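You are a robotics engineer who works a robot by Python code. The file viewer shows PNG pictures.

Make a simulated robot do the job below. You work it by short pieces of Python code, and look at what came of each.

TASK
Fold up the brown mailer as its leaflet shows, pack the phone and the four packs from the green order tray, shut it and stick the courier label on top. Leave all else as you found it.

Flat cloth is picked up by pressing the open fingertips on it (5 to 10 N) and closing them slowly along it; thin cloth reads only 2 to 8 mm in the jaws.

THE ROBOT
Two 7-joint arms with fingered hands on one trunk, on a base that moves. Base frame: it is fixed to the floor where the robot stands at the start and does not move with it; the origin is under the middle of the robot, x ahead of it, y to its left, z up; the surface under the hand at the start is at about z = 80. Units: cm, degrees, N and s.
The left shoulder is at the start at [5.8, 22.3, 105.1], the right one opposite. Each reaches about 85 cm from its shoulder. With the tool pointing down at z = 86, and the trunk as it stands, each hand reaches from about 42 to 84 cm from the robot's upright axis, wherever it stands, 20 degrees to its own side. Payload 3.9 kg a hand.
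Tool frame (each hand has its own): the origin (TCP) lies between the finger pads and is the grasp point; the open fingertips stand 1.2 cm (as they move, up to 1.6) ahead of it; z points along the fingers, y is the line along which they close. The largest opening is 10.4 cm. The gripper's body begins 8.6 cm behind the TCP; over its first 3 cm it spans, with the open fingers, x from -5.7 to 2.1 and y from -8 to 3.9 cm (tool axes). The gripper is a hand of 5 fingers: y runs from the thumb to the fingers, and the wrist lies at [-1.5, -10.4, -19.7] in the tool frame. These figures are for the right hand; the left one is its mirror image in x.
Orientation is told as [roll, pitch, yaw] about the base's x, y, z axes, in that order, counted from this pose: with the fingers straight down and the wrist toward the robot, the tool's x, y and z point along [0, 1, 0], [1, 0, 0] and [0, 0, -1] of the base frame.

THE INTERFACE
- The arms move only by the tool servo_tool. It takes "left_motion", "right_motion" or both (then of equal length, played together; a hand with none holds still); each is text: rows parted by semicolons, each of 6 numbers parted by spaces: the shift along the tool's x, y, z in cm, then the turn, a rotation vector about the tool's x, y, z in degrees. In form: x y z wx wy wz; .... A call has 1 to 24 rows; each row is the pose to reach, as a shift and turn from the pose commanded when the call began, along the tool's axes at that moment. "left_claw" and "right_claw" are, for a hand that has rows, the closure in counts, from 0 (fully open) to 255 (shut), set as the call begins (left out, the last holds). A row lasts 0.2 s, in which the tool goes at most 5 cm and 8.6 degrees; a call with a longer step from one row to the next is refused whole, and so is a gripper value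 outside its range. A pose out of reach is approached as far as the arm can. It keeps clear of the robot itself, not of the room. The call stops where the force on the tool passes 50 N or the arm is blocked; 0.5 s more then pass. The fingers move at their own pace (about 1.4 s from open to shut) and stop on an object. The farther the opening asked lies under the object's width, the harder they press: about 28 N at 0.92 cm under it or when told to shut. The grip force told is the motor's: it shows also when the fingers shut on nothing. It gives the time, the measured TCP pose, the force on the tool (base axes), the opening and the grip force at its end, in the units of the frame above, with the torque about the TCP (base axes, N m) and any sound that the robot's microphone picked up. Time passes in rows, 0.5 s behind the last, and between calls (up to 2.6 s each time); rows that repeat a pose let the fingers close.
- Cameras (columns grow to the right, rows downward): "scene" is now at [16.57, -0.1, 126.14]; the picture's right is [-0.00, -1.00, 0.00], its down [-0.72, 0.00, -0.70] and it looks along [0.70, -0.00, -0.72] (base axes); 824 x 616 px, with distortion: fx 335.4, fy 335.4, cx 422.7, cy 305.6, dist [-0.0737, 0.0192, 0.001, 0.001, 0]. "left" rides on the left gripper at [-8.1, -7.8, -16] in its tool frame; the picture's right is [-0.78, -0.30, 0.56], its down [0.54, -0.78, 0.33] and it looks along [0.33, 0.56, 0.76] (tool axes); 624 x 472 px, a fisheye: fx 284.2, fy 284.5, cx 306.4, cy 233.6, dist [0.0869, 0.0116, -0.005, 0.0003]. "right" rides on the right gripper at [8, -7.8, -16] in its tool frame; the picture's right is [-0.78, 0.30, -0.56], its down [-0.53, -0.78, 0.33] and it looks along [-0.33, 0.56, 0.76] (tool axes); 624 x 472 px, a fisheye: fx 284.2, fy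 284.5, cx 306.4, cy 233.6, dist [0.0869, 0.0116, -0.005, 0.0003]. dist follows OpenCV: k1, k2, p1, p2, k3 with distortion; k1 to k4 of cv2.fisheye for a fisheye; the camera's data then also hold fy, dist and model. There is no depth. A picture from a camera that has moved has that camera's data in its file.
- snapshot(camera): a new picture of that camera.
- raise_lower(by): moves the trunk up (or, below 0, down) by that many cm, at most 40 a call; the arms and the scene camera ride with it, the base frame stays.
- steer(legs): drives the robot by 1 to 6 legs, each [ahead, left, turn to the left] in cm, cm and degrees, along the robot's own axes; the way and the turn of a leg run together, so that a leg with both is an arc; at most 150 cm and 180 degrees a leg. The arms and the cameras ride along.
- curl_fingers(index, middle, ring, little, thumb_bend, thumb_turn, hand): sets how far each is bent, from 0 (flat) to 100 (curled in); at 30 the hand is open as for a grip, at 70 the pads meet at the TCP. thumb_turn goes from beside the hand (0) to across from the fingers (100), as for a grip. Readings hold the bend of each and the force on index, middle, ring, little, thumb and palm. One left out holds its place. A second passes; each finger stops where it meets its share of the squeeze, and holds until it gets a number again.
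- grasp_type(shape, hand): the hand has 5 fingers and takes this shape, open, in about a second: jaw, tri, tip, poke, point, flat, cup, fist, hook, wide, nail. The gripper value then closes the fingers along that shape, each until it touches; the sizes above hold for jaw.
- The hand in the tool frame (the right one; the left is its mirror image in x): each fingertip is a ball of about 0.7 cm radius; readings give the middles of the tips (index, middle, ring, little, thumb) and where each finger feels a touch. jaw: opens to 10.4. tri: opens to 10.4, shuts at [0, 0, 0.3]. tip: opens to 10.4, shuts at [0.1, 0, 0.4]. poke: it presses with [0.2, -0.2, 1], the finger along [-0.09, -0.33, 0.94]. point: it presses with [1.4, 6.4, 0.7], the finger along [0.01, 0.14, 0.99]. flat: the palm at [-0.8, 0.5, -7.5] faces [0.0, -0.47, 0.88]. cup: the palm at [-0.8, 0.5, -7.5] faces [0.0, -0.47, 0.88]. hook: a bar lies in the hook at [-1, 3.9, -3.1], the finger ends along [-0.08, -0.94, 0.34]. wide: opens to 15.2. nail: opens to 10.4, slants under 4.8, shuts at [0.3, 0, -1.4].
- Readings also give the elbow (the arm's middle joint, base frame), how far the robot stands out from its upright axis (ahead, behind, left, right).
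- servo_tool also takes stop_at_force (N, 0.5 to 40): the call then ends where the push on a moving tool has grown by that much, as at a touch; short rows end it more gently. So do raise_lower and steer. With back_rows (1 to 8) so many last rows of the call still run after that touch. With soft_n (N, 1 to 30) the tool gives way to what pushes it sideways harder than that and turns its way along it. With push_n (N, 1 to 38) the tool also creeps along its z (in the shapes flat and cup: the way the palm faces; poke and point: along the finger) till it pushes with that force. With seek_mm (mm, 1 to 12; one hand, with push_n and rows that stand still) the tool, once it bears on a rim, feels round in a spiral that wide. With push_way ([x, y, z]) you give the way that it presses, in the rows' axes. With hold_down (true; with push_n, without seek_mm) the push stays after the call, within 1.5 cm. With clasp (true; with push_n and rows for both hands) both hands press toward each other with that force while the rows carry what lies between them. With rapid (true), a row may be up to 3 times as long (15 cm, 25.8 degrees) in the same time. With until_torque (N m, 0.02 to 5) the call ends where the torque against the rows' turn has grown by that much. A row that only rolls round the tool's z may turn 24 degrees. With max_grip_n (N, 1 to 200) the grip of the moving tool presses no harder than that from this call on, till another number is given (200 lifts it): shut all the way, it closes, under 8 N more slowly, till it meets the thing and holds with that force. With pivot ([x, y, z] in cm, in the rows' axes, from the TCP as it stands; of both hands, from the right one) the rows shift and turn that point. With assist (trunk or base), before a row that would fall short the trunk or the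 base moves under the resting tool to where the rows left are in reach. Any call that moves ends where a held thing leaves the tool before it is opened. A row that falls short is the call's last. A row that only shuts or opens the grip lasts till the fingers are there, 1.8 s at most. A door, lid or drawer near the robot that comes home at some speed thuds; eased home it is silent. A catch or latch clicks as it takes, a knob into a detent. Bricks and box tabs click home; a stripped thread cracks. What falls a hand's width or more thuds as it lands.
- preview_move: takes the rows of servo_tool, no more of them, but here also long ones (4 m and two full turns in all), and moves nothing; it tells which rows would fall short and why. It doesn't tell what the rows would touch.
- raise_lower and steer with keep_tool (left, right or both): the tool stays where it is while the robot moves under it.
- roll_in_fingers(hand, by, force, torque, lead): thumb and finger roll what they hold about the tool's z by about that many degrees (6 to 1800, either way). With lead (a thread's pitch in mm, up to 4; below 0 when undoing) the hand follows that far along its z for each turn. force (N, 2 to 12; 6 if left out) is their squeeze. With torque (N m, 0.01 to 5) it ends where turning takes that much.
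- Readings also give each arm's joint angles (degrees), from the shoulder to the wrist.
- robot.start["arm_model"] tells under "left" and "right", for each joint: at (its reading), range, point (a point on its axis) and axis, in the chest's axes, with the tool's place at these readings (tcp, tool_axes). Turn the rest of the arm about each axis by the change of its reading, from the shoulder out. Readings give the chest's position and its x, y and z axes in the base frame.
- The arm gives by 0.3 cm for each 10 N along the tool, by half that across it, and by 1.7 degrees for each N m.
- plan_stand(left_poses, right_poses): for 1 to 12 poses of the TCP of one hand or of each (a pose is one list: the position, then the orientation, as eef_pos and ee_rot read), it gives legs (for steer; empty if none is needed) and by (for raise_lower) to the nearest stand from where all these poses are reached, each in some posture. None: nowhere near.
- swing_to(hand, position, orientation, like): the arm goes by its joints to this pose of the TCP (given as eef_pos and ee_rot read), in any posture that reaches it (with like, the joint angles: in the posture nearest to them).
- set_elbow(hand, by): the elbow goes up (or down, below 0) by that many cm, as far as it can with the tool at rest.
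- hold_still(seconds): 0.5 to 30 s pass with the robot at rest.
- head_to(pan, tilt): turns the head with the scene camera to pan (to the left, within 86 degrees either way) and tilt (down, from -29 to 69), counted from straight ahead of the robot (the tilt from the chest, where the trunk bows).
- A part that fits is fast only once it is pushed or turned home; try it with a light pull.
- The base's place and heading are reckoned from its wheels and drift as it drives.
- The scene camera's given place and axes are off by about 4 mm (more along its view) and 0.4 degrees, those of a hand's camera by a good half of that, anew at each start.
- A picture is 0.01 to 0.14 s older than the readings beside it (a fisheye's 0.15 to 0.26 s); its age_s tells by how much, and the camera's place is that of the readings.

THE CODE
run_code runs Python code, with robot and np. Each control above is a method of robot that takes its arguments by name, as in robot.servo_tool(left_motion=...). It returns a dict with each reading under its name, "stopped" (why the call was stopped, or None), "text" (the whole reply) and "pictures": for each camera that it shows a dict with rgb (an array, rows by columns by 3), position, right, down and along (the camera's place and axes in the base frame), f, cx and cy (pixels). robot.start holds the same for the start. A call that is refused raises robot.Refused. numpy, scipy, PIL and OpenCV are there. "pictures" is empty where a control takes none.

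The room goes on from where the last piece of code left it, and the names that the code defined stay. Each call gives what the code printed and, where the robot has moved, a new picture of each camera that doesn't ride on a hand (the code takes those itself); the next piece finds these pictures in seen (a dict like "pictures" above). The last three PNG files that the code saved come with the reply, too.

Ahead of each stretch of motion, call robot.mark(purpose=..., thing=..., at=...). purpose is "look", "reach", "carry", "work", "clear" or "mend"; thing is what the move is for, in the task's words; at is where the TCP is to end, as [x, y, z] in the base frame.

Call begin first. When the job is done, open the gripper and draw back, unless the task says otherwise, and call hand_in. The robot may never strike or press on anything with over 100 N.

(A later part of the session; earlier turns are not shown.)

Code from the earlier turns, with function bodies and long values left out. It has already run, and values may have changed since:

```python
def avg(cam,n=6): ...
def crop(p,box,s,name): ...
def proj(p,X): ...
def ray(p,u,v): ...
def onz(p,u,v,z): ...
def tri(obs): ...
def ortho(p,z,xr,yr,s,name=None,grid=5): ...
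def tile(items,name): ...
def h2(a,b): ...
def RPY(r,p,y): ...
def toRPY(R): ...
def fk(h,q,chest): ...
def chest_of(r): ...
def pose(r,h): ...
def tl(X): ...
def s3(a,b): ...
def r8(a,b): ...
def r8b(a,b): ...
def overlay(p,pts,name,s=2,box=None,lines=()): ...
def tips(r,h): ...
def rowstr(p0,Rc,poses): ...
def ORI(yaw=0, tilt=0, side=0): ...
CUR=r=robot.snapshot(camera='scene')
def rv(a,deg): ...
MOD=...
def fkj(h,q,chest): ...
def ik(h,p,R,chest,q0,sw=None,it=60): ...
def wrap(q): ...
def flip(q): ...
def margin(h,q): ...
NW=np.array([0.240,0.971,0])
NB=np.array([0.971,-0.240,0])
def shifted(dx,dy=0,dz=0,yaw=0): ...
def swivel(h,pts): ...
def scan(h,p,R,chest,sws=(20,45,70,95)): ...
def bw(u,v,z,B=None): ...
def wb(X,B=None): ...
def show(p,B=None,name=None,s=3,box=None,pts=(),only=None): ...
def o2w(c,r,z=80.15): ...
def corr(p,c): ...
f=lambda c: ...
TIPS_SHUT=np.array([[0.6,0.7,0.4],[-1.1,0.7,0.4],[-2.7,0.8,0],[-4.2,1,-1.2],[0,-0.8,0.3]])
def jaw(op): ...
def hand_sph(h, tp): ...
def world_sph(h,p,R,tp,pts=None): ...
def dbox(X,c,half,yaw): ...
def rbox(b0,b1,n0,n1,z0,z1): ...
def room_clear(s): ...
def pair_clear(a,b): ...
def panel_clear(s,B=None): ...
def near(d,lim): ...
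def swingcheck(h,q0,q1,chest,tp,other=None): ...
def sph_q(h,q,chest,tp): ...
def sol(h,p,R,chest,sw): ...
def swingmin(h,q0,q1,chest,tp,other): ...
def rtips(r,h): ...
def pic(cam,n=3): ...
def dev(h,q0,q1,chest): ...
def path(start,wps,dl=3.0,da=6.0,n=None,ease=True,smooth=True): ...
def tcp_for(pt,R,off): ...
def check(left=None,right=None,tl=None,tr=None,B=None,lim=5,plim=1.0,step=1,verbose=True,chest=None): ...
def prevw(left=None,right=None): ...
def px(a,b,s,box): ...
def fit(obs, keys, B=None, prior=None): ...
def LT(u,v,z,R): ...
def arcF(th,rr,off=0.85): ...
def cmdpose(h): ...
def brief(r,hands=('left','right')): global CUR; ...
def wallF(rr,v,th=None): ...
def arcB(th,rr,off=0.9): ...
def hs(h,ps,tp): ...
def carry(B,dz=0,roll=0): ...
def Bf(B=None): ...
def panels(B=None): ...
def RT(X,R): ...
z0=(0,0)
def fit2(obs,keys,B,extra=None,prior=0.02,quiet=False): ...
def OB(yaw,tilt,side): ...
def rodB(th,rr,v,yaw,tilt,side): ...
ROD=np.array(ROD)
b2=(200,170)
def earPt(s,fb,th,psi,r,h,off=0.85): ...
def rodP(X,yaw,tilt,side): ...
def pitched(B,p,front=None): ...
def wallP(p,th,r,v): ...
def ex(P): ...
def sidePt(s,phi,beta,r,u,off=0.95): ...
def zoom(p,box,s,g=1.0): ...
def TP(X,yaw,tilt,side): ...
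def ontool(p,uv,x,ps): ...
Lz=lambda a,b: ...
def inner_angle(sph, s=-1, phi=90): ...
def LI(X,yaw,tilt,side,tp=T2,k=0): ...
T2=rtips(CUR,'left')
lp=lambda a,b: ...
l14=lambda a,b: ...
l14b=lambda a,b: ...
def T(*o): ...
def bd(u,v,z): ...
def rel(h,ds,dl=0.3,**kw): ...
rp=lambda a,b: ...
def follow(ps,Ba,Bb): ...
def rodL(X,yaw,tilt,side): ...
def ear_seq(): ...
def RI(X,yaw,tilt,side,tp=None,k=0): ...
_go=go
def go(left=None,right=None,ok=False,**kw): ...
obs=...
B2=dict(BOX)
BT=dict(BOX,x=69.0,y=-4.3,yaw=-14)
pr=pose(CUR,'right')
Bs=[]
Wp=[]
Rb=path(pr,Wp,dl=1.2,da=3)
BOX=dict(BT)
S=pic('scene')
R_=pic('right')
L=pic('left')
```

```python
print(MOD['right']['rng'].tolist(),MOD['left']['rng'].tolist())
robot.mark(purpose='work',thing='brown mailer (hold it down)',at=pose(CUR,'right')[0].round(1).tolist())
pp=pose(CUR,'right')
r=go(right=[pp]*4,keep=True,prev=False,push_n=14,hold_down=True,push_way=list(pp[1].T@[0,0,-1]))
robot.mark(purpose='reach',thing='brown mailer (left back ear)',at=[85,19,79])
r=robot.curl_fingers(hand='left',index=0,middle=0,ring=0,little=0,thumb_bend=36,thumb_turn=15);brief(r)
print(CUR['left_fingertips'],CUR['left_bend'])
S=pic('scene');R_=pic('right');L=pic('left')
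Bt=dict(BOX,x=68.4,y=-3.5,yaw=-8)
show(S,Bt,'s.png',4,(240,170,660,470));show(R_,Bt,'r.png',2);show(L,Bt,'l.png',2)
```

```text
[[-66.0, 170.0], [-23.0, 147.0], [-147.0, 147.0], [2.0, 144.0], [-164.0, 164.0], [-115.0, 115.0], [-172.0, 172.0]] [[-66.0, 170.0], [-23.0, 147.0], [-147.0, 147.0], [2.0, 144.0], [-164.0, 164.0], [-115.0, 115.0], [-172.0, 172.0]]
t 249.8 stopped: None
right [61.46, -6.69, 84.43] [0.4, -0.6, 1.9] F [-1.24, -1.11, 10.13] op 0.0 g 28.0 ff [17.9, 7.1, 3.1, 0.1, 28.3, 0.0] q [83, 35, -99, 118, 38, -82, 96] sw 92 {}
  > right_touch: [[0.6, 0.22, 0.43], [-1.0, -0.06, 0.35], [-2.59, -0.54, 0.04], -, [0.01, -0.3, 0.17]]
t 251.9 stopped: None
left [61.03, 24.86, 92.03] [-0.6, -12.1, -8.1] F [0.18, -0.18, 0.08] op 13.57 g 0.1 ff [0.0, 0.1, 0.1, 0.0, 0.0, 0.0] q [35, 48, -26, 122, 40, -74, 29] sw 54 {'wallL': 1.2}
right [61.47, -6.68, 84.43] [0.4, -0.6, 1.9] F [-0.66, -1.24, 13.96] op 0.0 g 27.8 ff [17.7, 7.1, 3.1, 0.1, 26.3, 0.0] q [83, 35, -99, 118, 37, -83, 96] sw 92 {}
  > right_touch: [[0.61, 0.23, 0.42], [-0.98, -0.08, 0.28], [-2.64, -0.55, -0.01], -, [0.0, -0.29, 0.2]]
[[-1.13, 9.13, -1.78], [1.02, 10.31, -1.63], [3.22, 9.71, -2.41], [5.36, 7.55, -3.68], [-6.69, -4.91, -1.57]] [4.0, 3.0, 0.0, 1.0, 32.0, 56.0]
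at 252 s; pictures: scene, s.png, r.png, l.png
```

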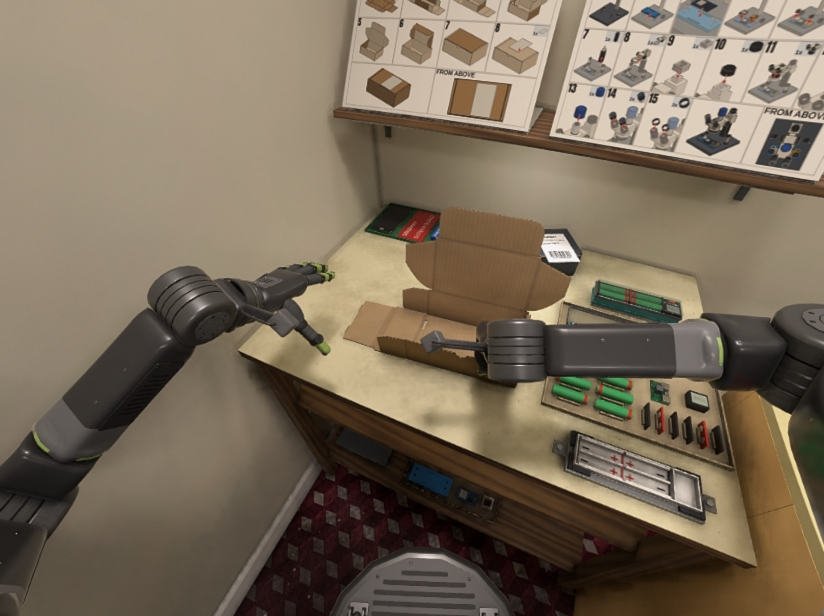

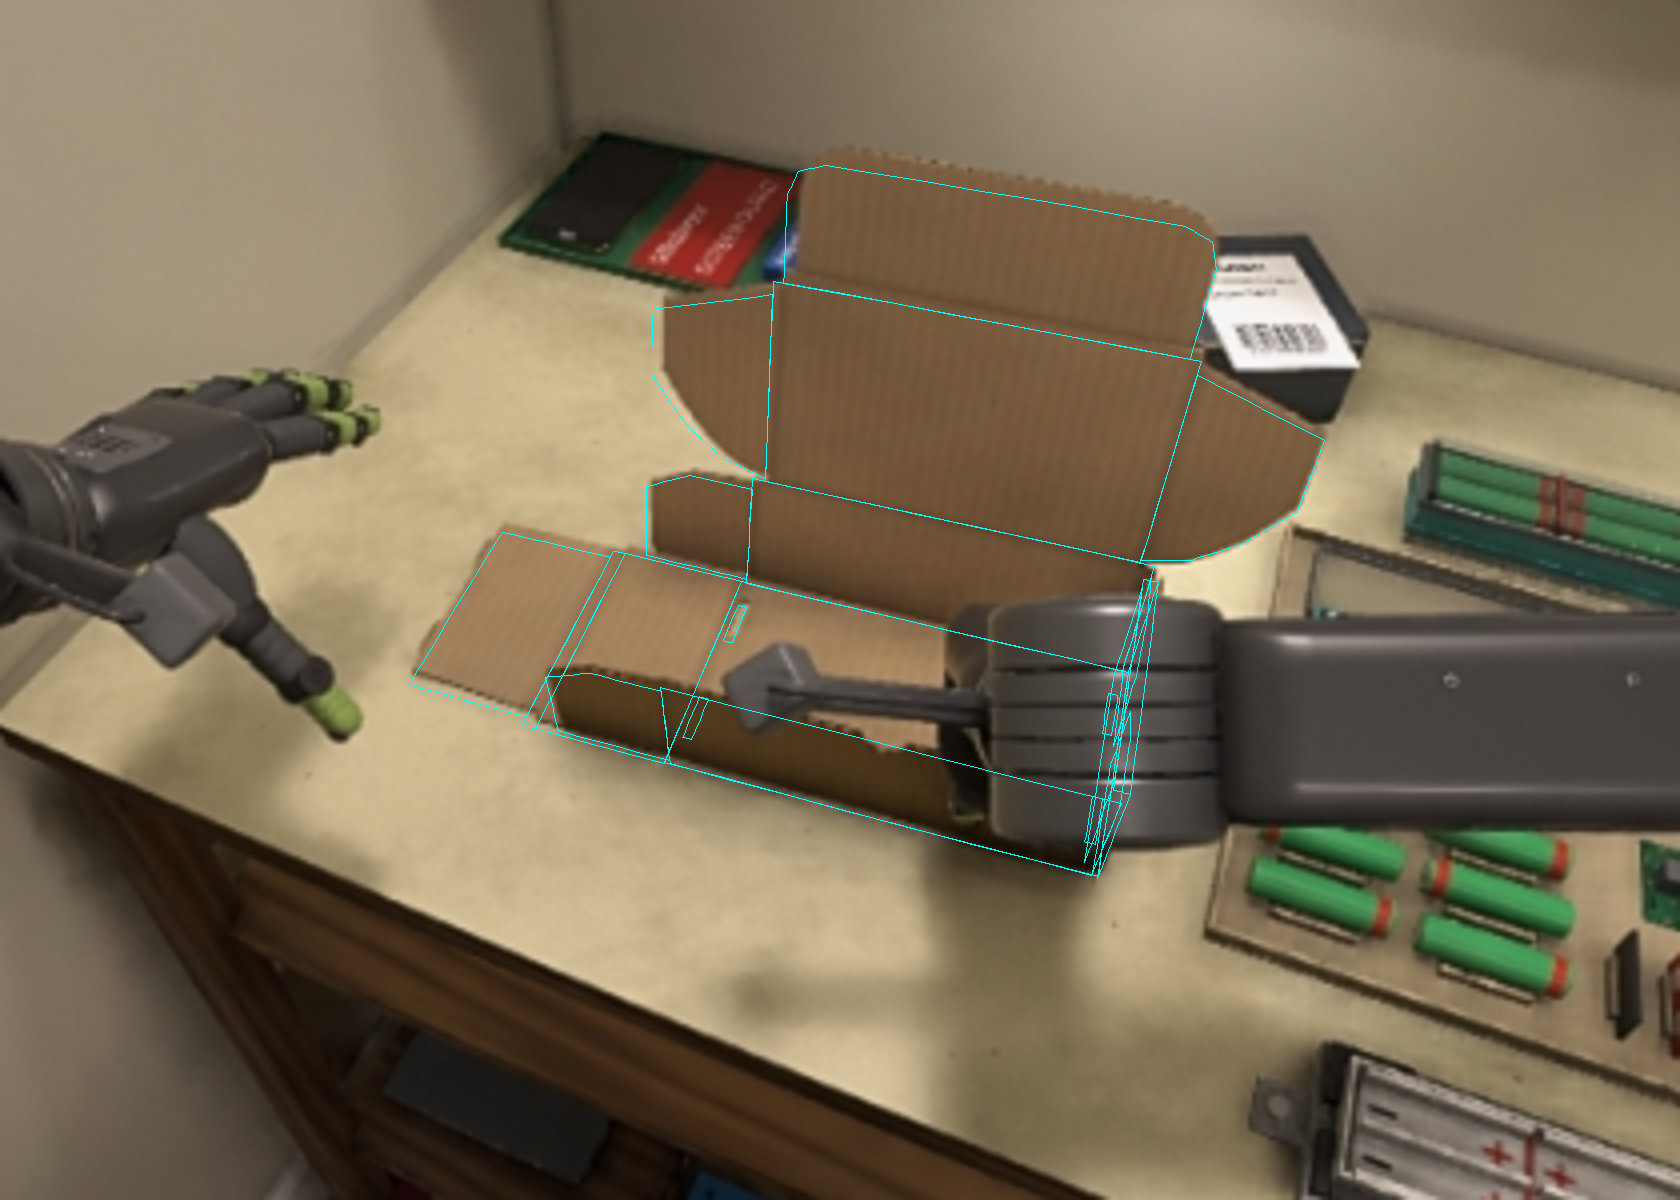

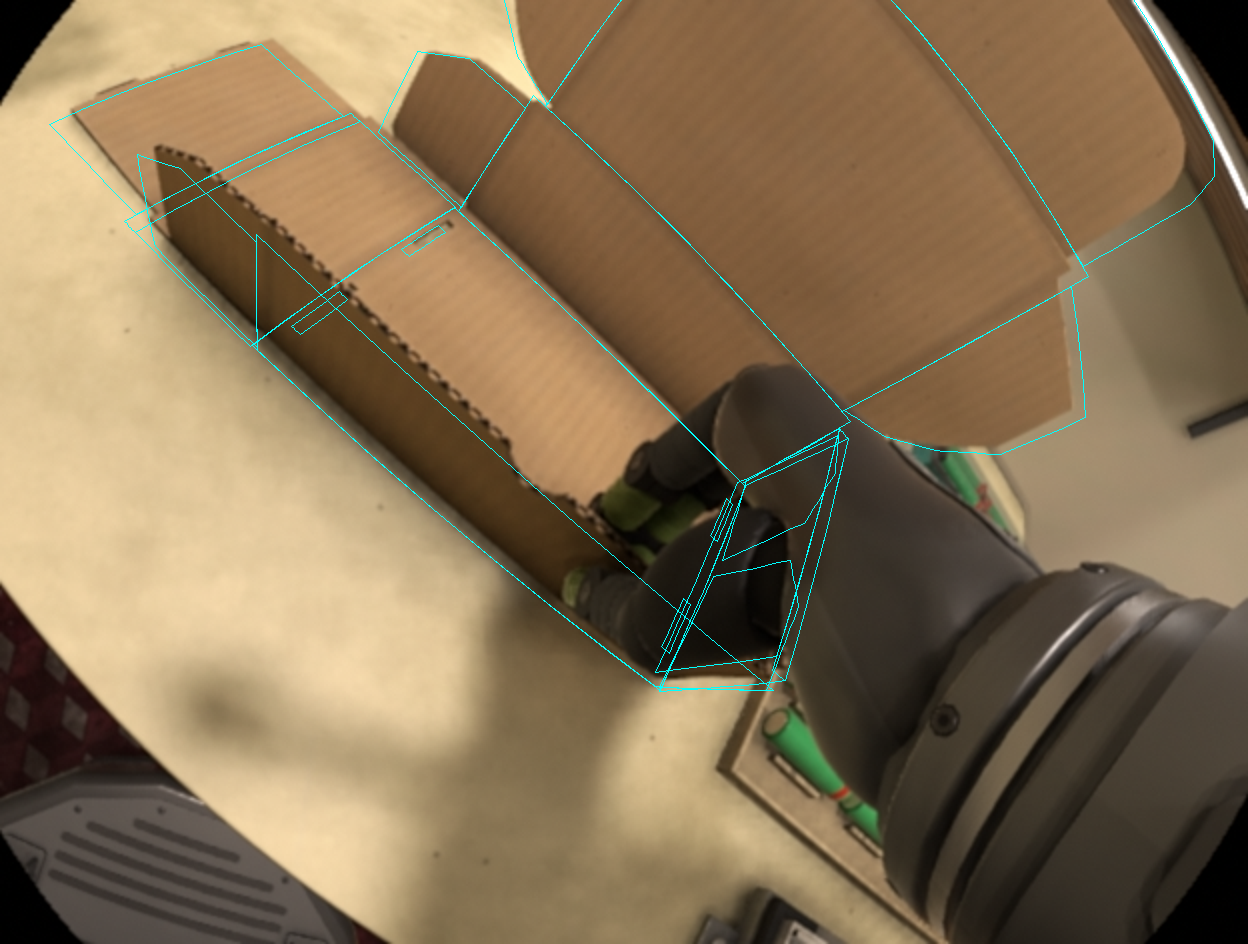

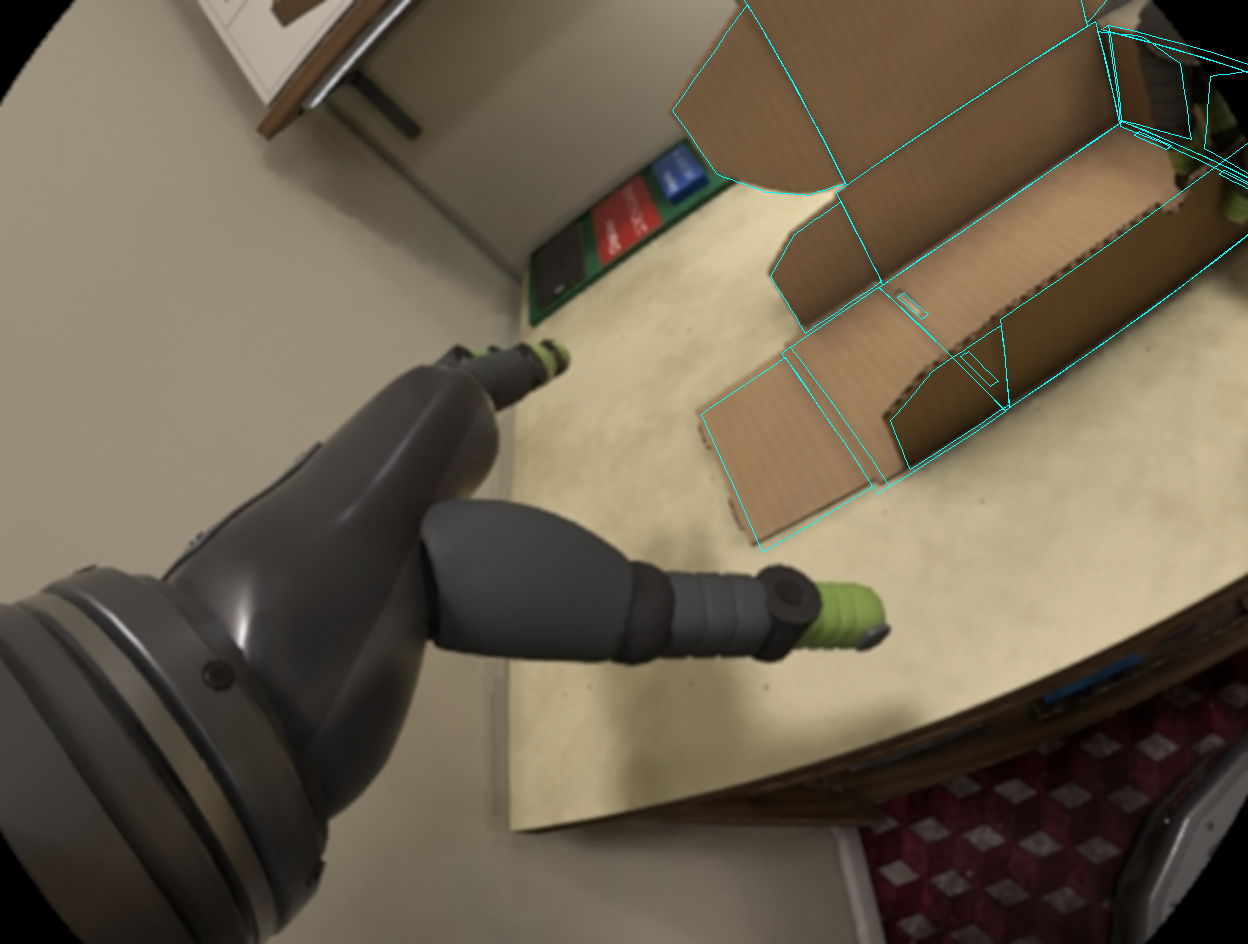

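```python
b3=(240,170)
obs=[(S,px(663,298,4,b3),'wingL',4),(S,px(1327,428,4,b3),'wingR',4),(S,px(413,675,4,b3),'iL',3),(S,px(502,526,4,b3),'iL',2),(S,px(650,483,4,b3),'ebL',2),(S,px(548,668,4,b3),'efL',2),(S,px(1098,876,4,b3),'base',0),(S,px(738,615,4,b3),'slotL1',[0,1,2,3]),
(R_,px(72,108,2,z0),'iL',3),(R_,px(273,39,2,z0),'iL',2),(R_,px(428,53,2,z0),'ebL',2),(R_,px(157,146,2,z0),'efL',2),(R_,px(434,233,2,z0),'slotL1',[0,1,2,3]),(R_,px(1071,408,2,z0),'wingR',4),
(L,px(669,108,2,z0),'wingL',4),(L,px(697,412,2,z0),'iL',2),(L,px(754,545,2,z0),'iL',3),(L,px(769,272,2,z0),'ebL',2),(L,px(885,415,2,z0),'efL',2),(L,px(910,304,2,z0),'slotL1',[0,1,2,3])]
BOX=fit2(obs,['x','y','yaw','back','front','lid'],Bt)
def ear_b():
    W=[];Bw=[];tb=BOX['back']
    for X,yaw,tilt in [((1,20.5,11.5),1,17),((7.6,19.5,6.2),2,22),((8.6,16.5,3.8),2,22)]:
        W.append(rodL(X,yaw,tilt,-1));Bw.append(dict(BOX))
    for th,psi,r_,h,yaw,tilt,side in [(tb,0,4.4,3.4,2,22,-1),(87,45,4.3,3.2,4,22,-1),(87,80,4.3,3.0,6,22,-1),(86,112,4.3,3.0,8,22,-1),(85,135,4.3,3.0,9,22,-1),(84,152,4.3,3.0,10,22,-1)]:
        W.append(rodL(earPt(1,'b',th,psi,r_,h,0.95),yaw,tilt,side));Bw.append(dict(BOX,ebL=psi,back=th))
    return W,Bw
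W,Bw=ear_b()
check(left=W,tl=ROD,B=Bw,lim=5,plim=1.2)
Lp=path(pose(CUR,'left'),W[:3],dl=2.6,da=5);print(len(Lp));check(left=Lp,tl=ROD,lim=5,plim=1.5,step=2);prevw(left=Lp)
```

```text
{'x': 68.86, 'y': -3.55, 'yaw': -8.73, 'back': 84.31, 'front': 84.14, 'lid': -1.28} res [[-0.1, -0.7], [-0.1, 0.3], [0.2, -0.4], [1.7, -0.7], [0.2, -0.7], [0.1, -0.2], [-0.3, -1.4], [0.2, 0.3], [-3.5, 3.9], [0.2, 1.6], [-0.8, -1.4], [-2.7, -0.2], [-0.8, 1.3], [5.7, -0.3], [-0.4, -1.0], [0.8, -2.3], [1.2, -1.2], [-0.5, 0.1], [-1.8, -0.8], [-1.1, -1.6]]
0  l:[79.2 26.1 85.9] {'wallL': 4.5}{} pair 17.4
1  l:[85.8 24.2 81. ] {}{} pair 20.3
2  l:[86.4 21.  78.6] {'table': 3.0}{'ebL': (0.9, 29)} pair 17.9
3  l:[85.2 19.6 78.3] {'table': 2.7}{'ebL': (-0.4, 30)} pair 16.4
4  l:[81.3 19.6 78.3] {'table': 2.7}{'ebL': (0.1, 28)} pair 14.9
5  l:[79.  18.1 78.2] {'table': 2.6}{'ebL': (0.1, 28)} pair 12.6
6  l:[78.1 16.  78.3] {'table': 2.7}{'ebL': (0.1, 28)} pair 9.9
7  l:[78.3 14.3 78.3] {'table': 2.7}{'ebL': (0.1, 28)} pair 8.0
8  l:[78.9 13.3 78.3] {'table': 2.7}{'efL': (0.8, 47), 'ebL': (0.1, 28)} pair 6.9
15
0  l:[62.5 25.1 91.8] {'wallL': 1.3}{} pair 12.0
2  l:[65.8 25.6 91.1] {'wallL': 1.5}{} pair 13.4
4  l:[70.  25.9 89.8] {'wallL': 2.1}{} pair 13.9
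6  l:[75.  26.1 87.9] {'wallL': 3.2}{} pair 15.4
8  l:[79.9 26.1 85.5] {'wallL': 4.8}{} pair 17.8
10  l:[84.4 25.1 82.7] {}{} pair 20.0
12  l:[86.  23.6 80.4] {'table': 4.8}{} pair 19.8
14  l:[86.4 21.  78.6] {'table': 3.0}{'ebL': (0.9, 29)} pair 17.9
every row is in reach
left fingertips at the last pose, as now bent (base frame): [[94.0, 19.1, 83.8], [95.4, 21.0, 84.1], [94.8, 23.3, 84.5], [92.7, 25.7, 84.8], [80.5, 15.1, 78.5]]
at 252 s; pictures: scene
```

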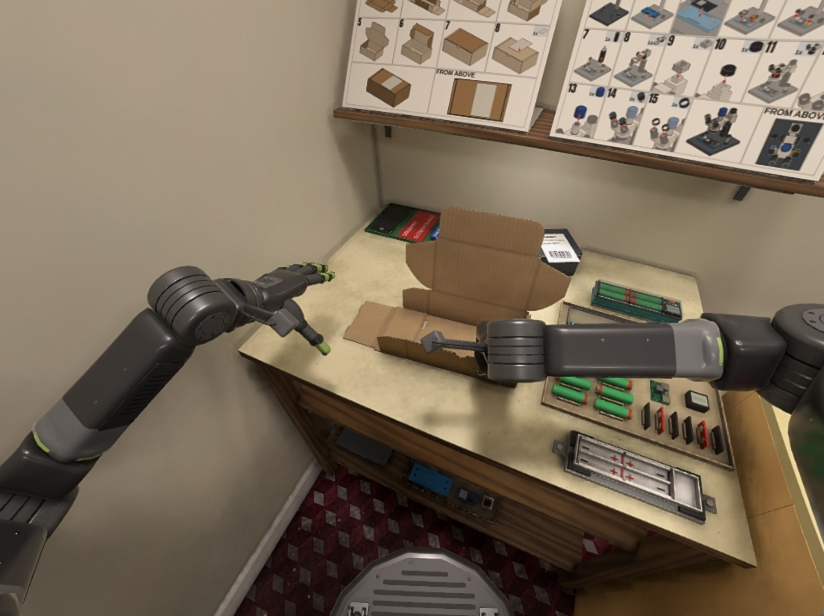

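```python
W[0]=rodL((1,19.0,11.0),1,17,-1)
Lp=path(pose(CUR,'left'),W[:3],dl=2.6,da=5)
check(left=Lp,tl=ROD,lim=3,plim=1.5,step=3)
robot.mark(purpose='reach',thing='brown mailer (left back ear)',at=W[2][0].round(1).tolist())
r=go(left=Lp);print(CUR['left_fingertips'],CUR['left_bend'])
assert abs(CUR['left_fingertips'][4][0]+10.4)<0.5
Lp=path(cmdpose('left'),W[3:],dl=1.2,da=3.5);print(len(Lp))
robot.mark(purpose='work',thing='brown mailer (fold the left back ear in)',at=W[-1][0].round(1).tolist())
r=go(left=Lp);brief(r,['right'])
S=pic('scene');R_=pic('right');L=pic('left')
Bt=Bw[-1]
show(S,Bt,'s.png',4,(240,170,660,470));show(R_,Bt,'r.png',2);show(L,Bt,'l.png',2)
```

```text
0  l:[62.4 24.9 91.7] {'wallL': 1.3}{} pair 11.8
3  l:[67.5 24.8 90.2] {'wallL': 1.9}{} pair 12.5
6  l:[74.6 24.7 87.4] {}{} pair 14.0
9  l:[82.2 24.5 83.8] {}{} pair 18.0
12  l:[86.  23.7 80.4] {}{} pair 19.9
14  l:[86.4 21.  78.6] {}{'ebL': (0.9, 29)} pair 17.9
t 255.6 stopped: None
left [86.5, 20.84, 78.77] [-1.1, -21.9, -6.8] F [0.0, 0.2, -0.5] op 14.46 g 0.0 ff [0.0, 0.1, 0.1, 0.0, 0.0, 0.0] q [54, 12, -37, 48, 32, -30, 4] sw 38 {'table': 2.4}
  > right_touch: [[0.7, 0.15, 0.42], [-1.08, -0.23, 0.3], [-2.67, -0.55, -0.02], -, [0.07, -0.36, 0.17]]
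[[-1.25, 9.61, -2.44], [1.1, 10.6, -1.91], [3.18, 9.88, -2.37], [5.36, 7.55, -3.68], [-10.19, -3.13, -5.83]] [0.0, 0.0, 0.0, 0.0, 34.0, 18.0]
14
t 259.4 stopped: None
left [78.83, 13.53, 78.25] [-1.0, -22.4, 1.4] F [-0.8, -0.5, 0.8] op 14.69 g 0.4 ff [0.0, 0.0, 0.0, 0.0, 1.0, 0.1] q [37, 10, -34, 77, -2, -47, 33] sw 28 {'table': 2.1}
  > left_touch: [-, -, -, -, [-10.76, -2.72, -5.89]]
  > right_touch: [[0.57, 0.23, 0.44], [-0.83, -0.16, 0.3], [-2.68, -0.52, -0.02], -, [0.07, -0.36, 0.17]]
t 259.4 stopped: None
right [61.49, -6.68, 84.41] [0.5, -0.6, 1.9] F [-0.1, -0.3, 13.8] op 0.0 g 28.2 ff [17.7, 7.1, 3.1, 0.0, 26.4, 0.0] q [83, 35, -99, 118, 37, -82, 96] sw 92 {}
  > left_touch: [-, -, -, -, [-10.76, -2.72, -5.89]]
  > right_touch: [[0.57, 0.23, 0.44], [-0.83, -0.16, 0.3], [-2.68, -0.52, -0.02], -, [0.07, -0.36, 0.17]]
at 259 s; pictures: scene, s.png, r.png, l.png
```

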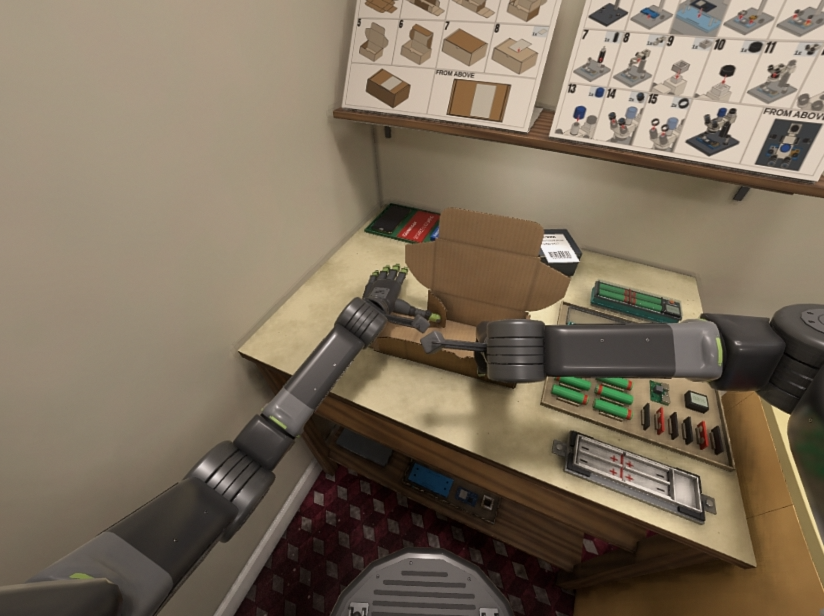

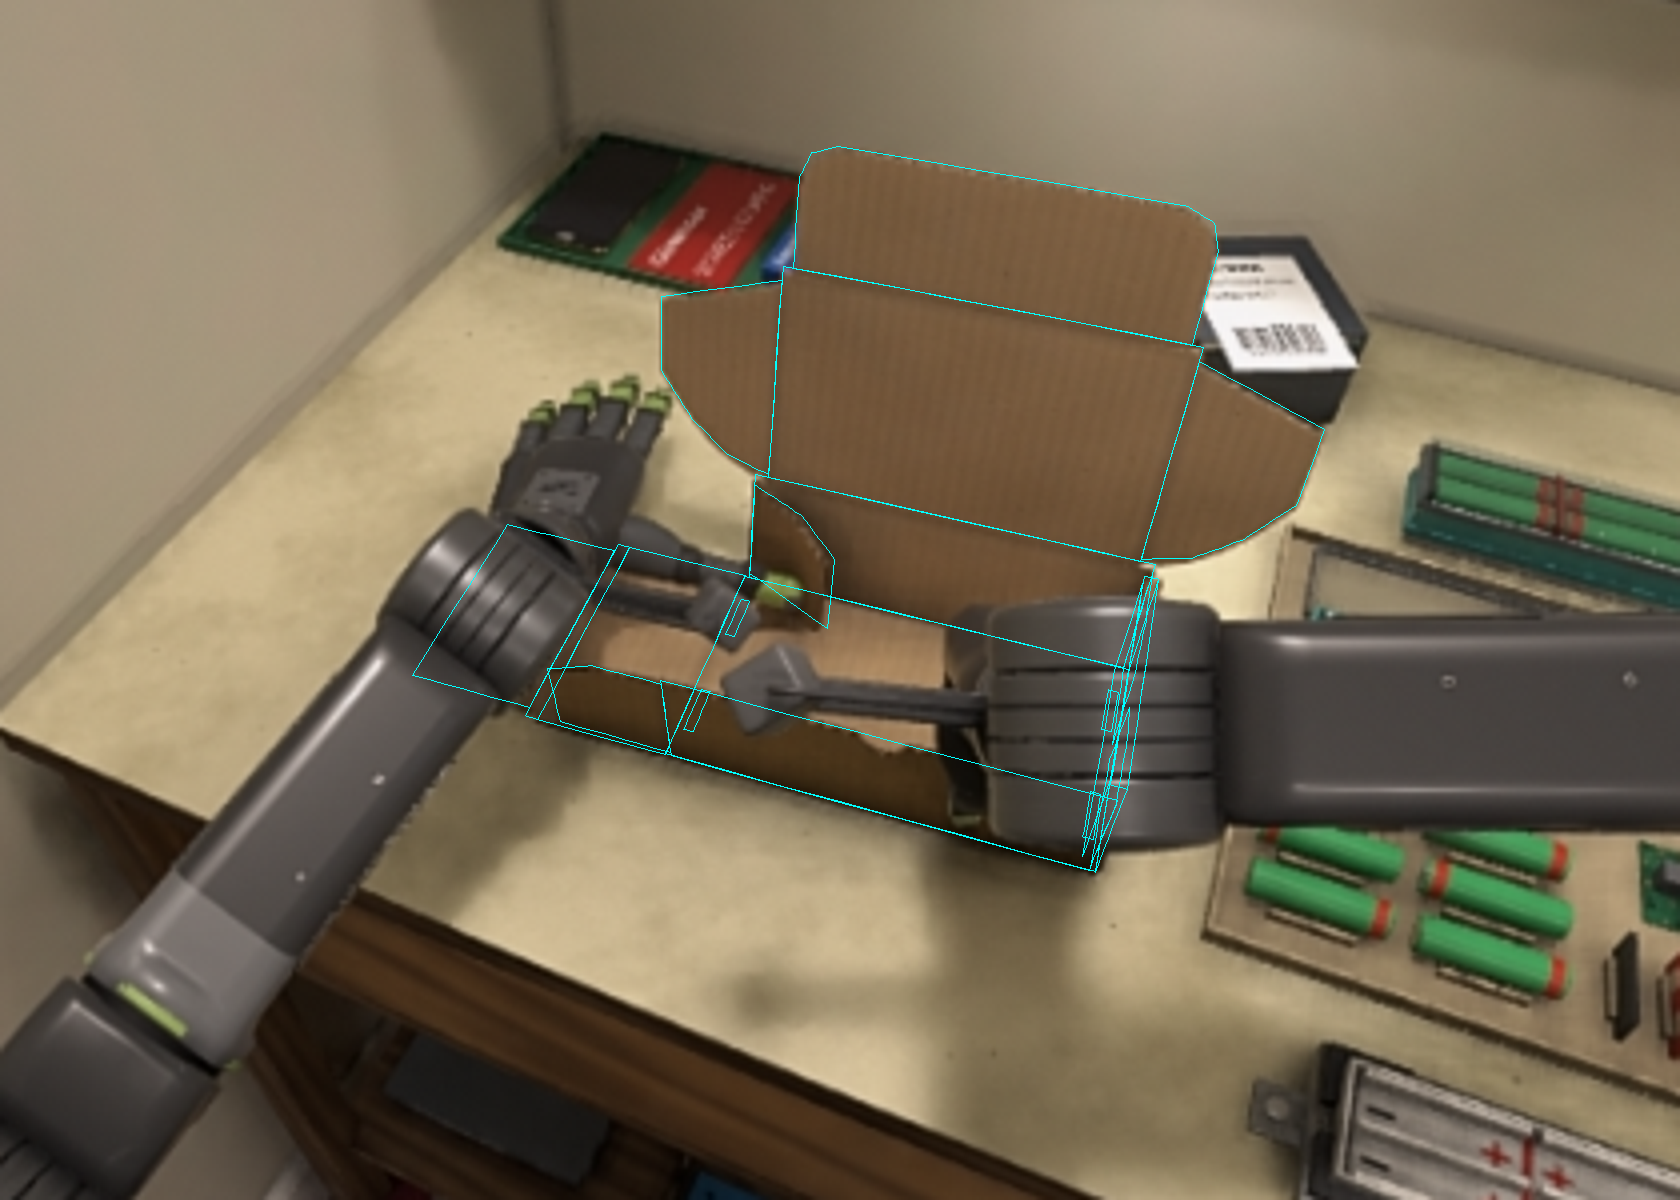

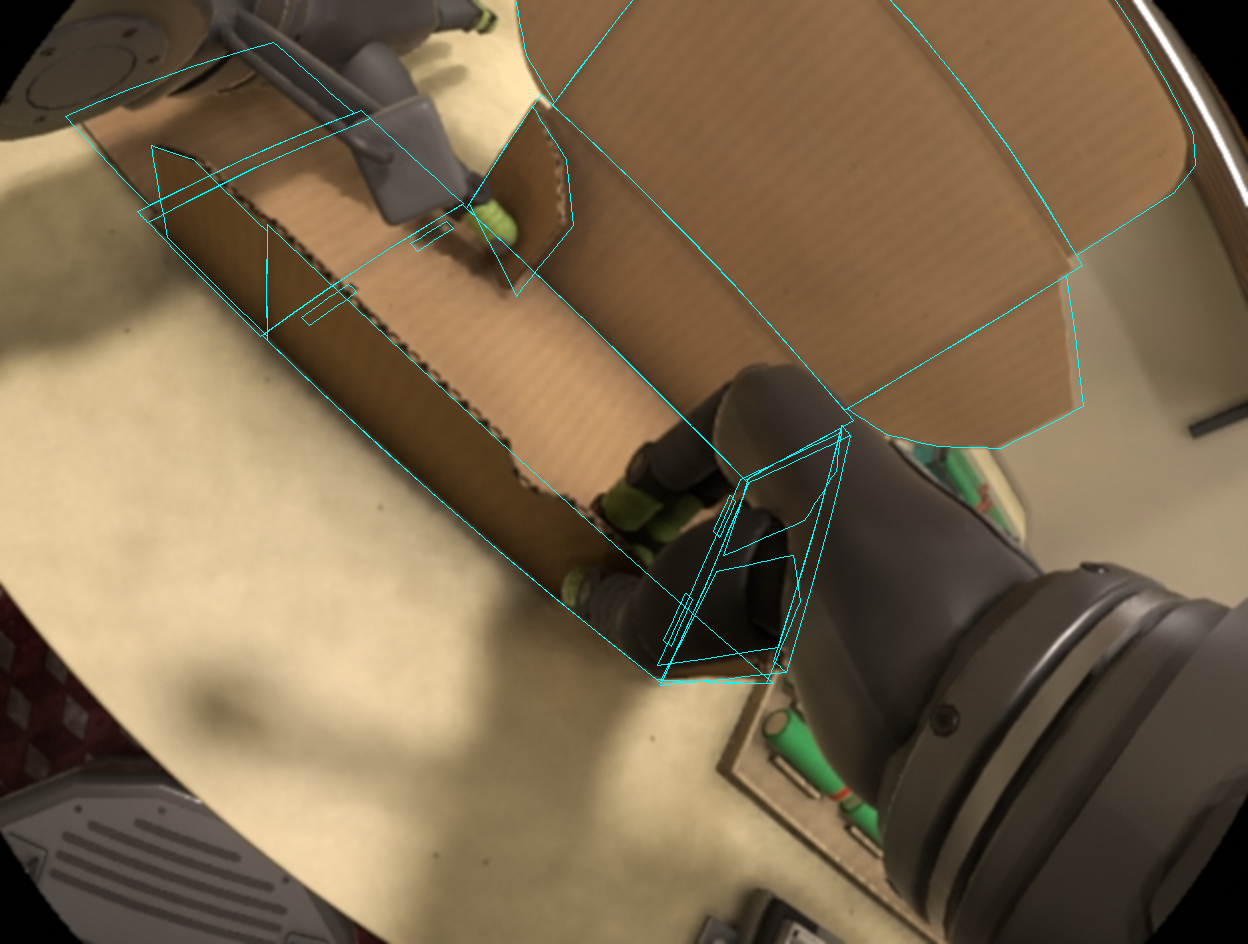

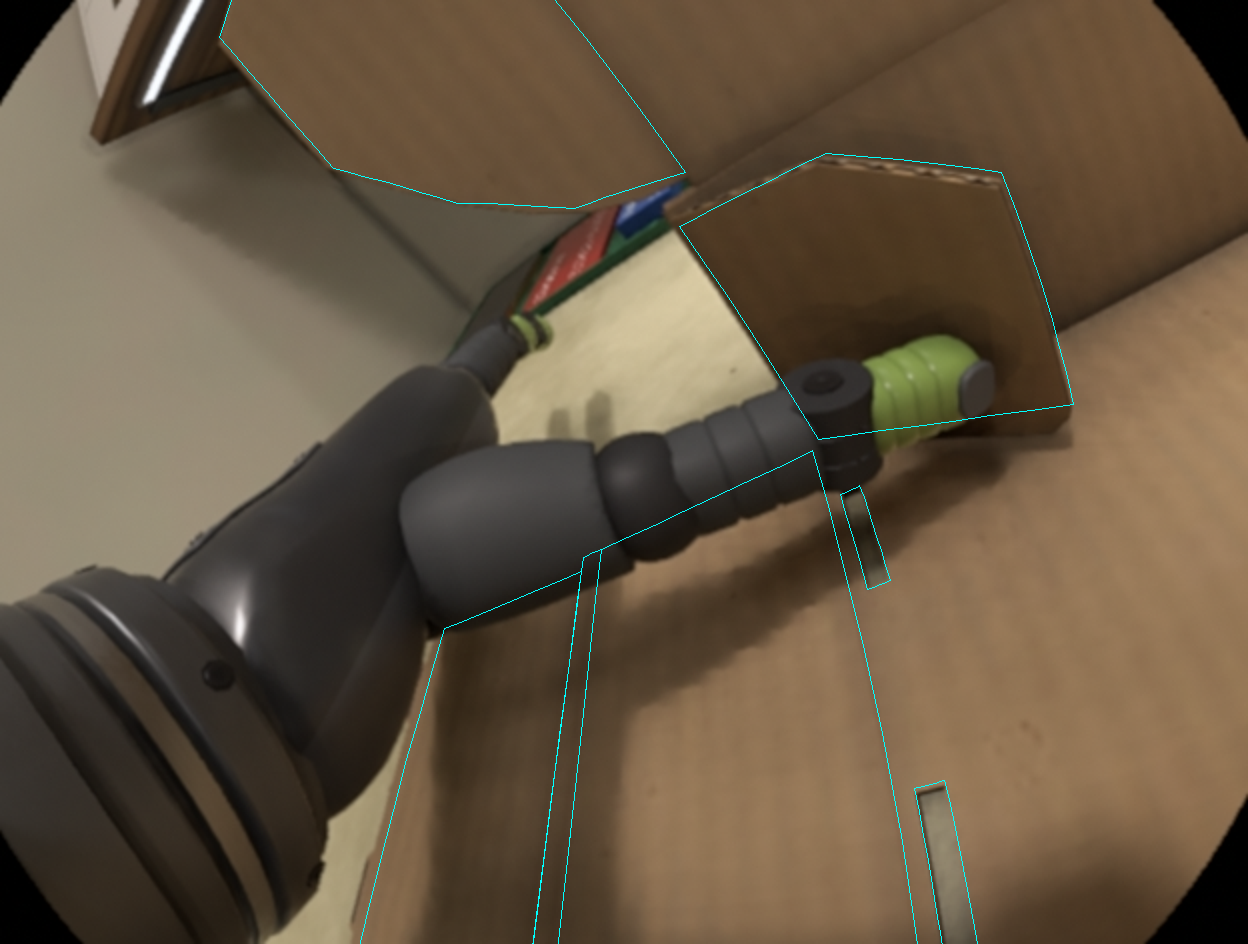

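```python
BOX.update(ebL=84);tf=BOX['front']
W=[];Bw=[]
for X,yaw in [((2.6,10.0,3.6),8),((0.5,14.0,4.0),5),((-3.5,17.8,4.0),2),((-7.6,18.4,3.9),0),((-9.0,16.6,3.5),1)]:
    W.append(rodL(X,yaw,22,-1));Bw.append(dict(BOX))
for th,psi,r_,h,yaw,tilt,side in [(tf,0,4.3,3.3,2,20,0),(87,45,4.2,3.2,-1,20,-1),(87,80,4.2,3.0,-2,21,-1),(86,112,4.2,3.0,-3,21,-1),(85,135,4.2,3.0,-4,21,-1),(84,153,4.2,3.0,-4,21,-1)]:
    W.append(rodL(earPt(1,'f',th,psi,r_,h,0.95),yaw,tilt,side));Bw.append(dict(BOX,efL=psi,front=th))
check(left=W,tl=ROD,B=Bw,lim=2,plim=1.0)
La=path(cmdpose('left'),W[:5],dl=2.0,da=4);Lb=path(W[4],W[5:],dl=1.2,da=3.5);print(len(La),len(Lb))
```

```text
0  l:[78.4 16.2 78.4] {}{'ebL': (-0.9, 29)} pair 10.1
1  l:[77.5 20.1 78.8] {}{} pair 13.3
2  l:[74.6 24.2 78.8] {}{} pair 15.4
3  l:[71.  25.1 78.7] {}{} pair 15.8
4  l:[69.1 23.7 78.3] {}{} pair 14.4
5  l:[69.7 22.  78.2] {}{'efL': (0.1, 28)} pair 12.5
6  l:[73.6 20.3 78.1] {}{'efL': (0.1, 28)} pair 12.8
7  l:[75.2 18.  78.1] {}{'efL': (0.1, 28)} pair 12.0
8  l:[75.2 15.5 78.2] {}{'efL': (0.1, 28)} pair 10.5
9  l:[74.4 13.9 78.2] {}{'efL': (0.1, 28)} pair 9.4
10  l:[73.4 13.  78.2] {}{'efL': (0.1, 28)} pair 8.5
11 15
at 259 s; pictures: none, as the robot has not moved
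```

```python
robot.mark(purpose='reach',thing='brown mailer (left front ear)',at=W[4][0].round(1).tolist())
r=go(left=La)
L0=pic('left')
robot.mark(purpose='work',thing='brown mailer (fold the left front ear in)',at=W[-1][0].round(1).tolist())
r=go(left=path(cmdpose('left'),W[5:],dl=1.2,da=3.5));brief(r,['right'])
S=pic('scene');R_=pic('right');L=pic('left')
Bt=Bw[-1]
show(S,Bt,'s.png',4,(240,170,660,470));show(R_,Bt,'r.png',2);show(L,Bt,'l.png',2)
```

```text
t 262.0 stopped: None
left [69.16, 23.6, 78.23] [-0.7, -21.9, -7.8] F [-0.8, -0.6, 0.2] op 13.73 g 0.0 ff [0.0, 0.0, 0.0, 0.0, 0.0, 0.1] q [26, 35, -32, 98, 22, -42, 23] sw 48 {'table': 1.5}
  > right_touch: [[0.59, 0.18, 0.41], [-0.95, -0.29, 0.32], [-2.66, -0.52, -0.04], -, [-0.16, -0.31, 0.18]]
t 265.7 stopped: None
left [73.29, 13.0, 78.23] [-1.6, -20.9, -12.4] F [0.5, 0.8, 1.2] op 13.6 g 0.1 ff [0.1, 0.1, 0.1, 0.0, 0.7, 0.0] q [34, 21, -39, 89, 17, -45, 22] sw 39 {'table': 1.7}
  > left_touch: [-, -, -, -, [-10.91, -2.59, -5.35]]
  > right_touch: [[0.58, 0.12, 0.36], [-0.87, -0.26, 0.36], [-2.55, -0.55, 0.0], -, [-0.12, -0.29, 0.24]]
t 265.7 stopped: None
right [61.5, -6.67, 84.41] [0.4, -0.6, 2.1] F [0.4, 1.3, 13.9] op 0.0 g 28.2 ff [17.5, 5.6, 4.6, 0.0, 26.3, 0.0] q [83, 35, -99, 118, 37, -82, 96] sw 92 {}
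  > left_touch: [-, -, -, -, [-10.91, -2.59, -5.35]]
  > right_touch: [[0.58, 0.12, 0.36], [-0.87, -0.26, 0.36], [-2.55, -0.55, 0.0], -, [-0.12, -0.29, 0.24]]
at 266 s; pictures: scene, s.png, r.png, l.png
```

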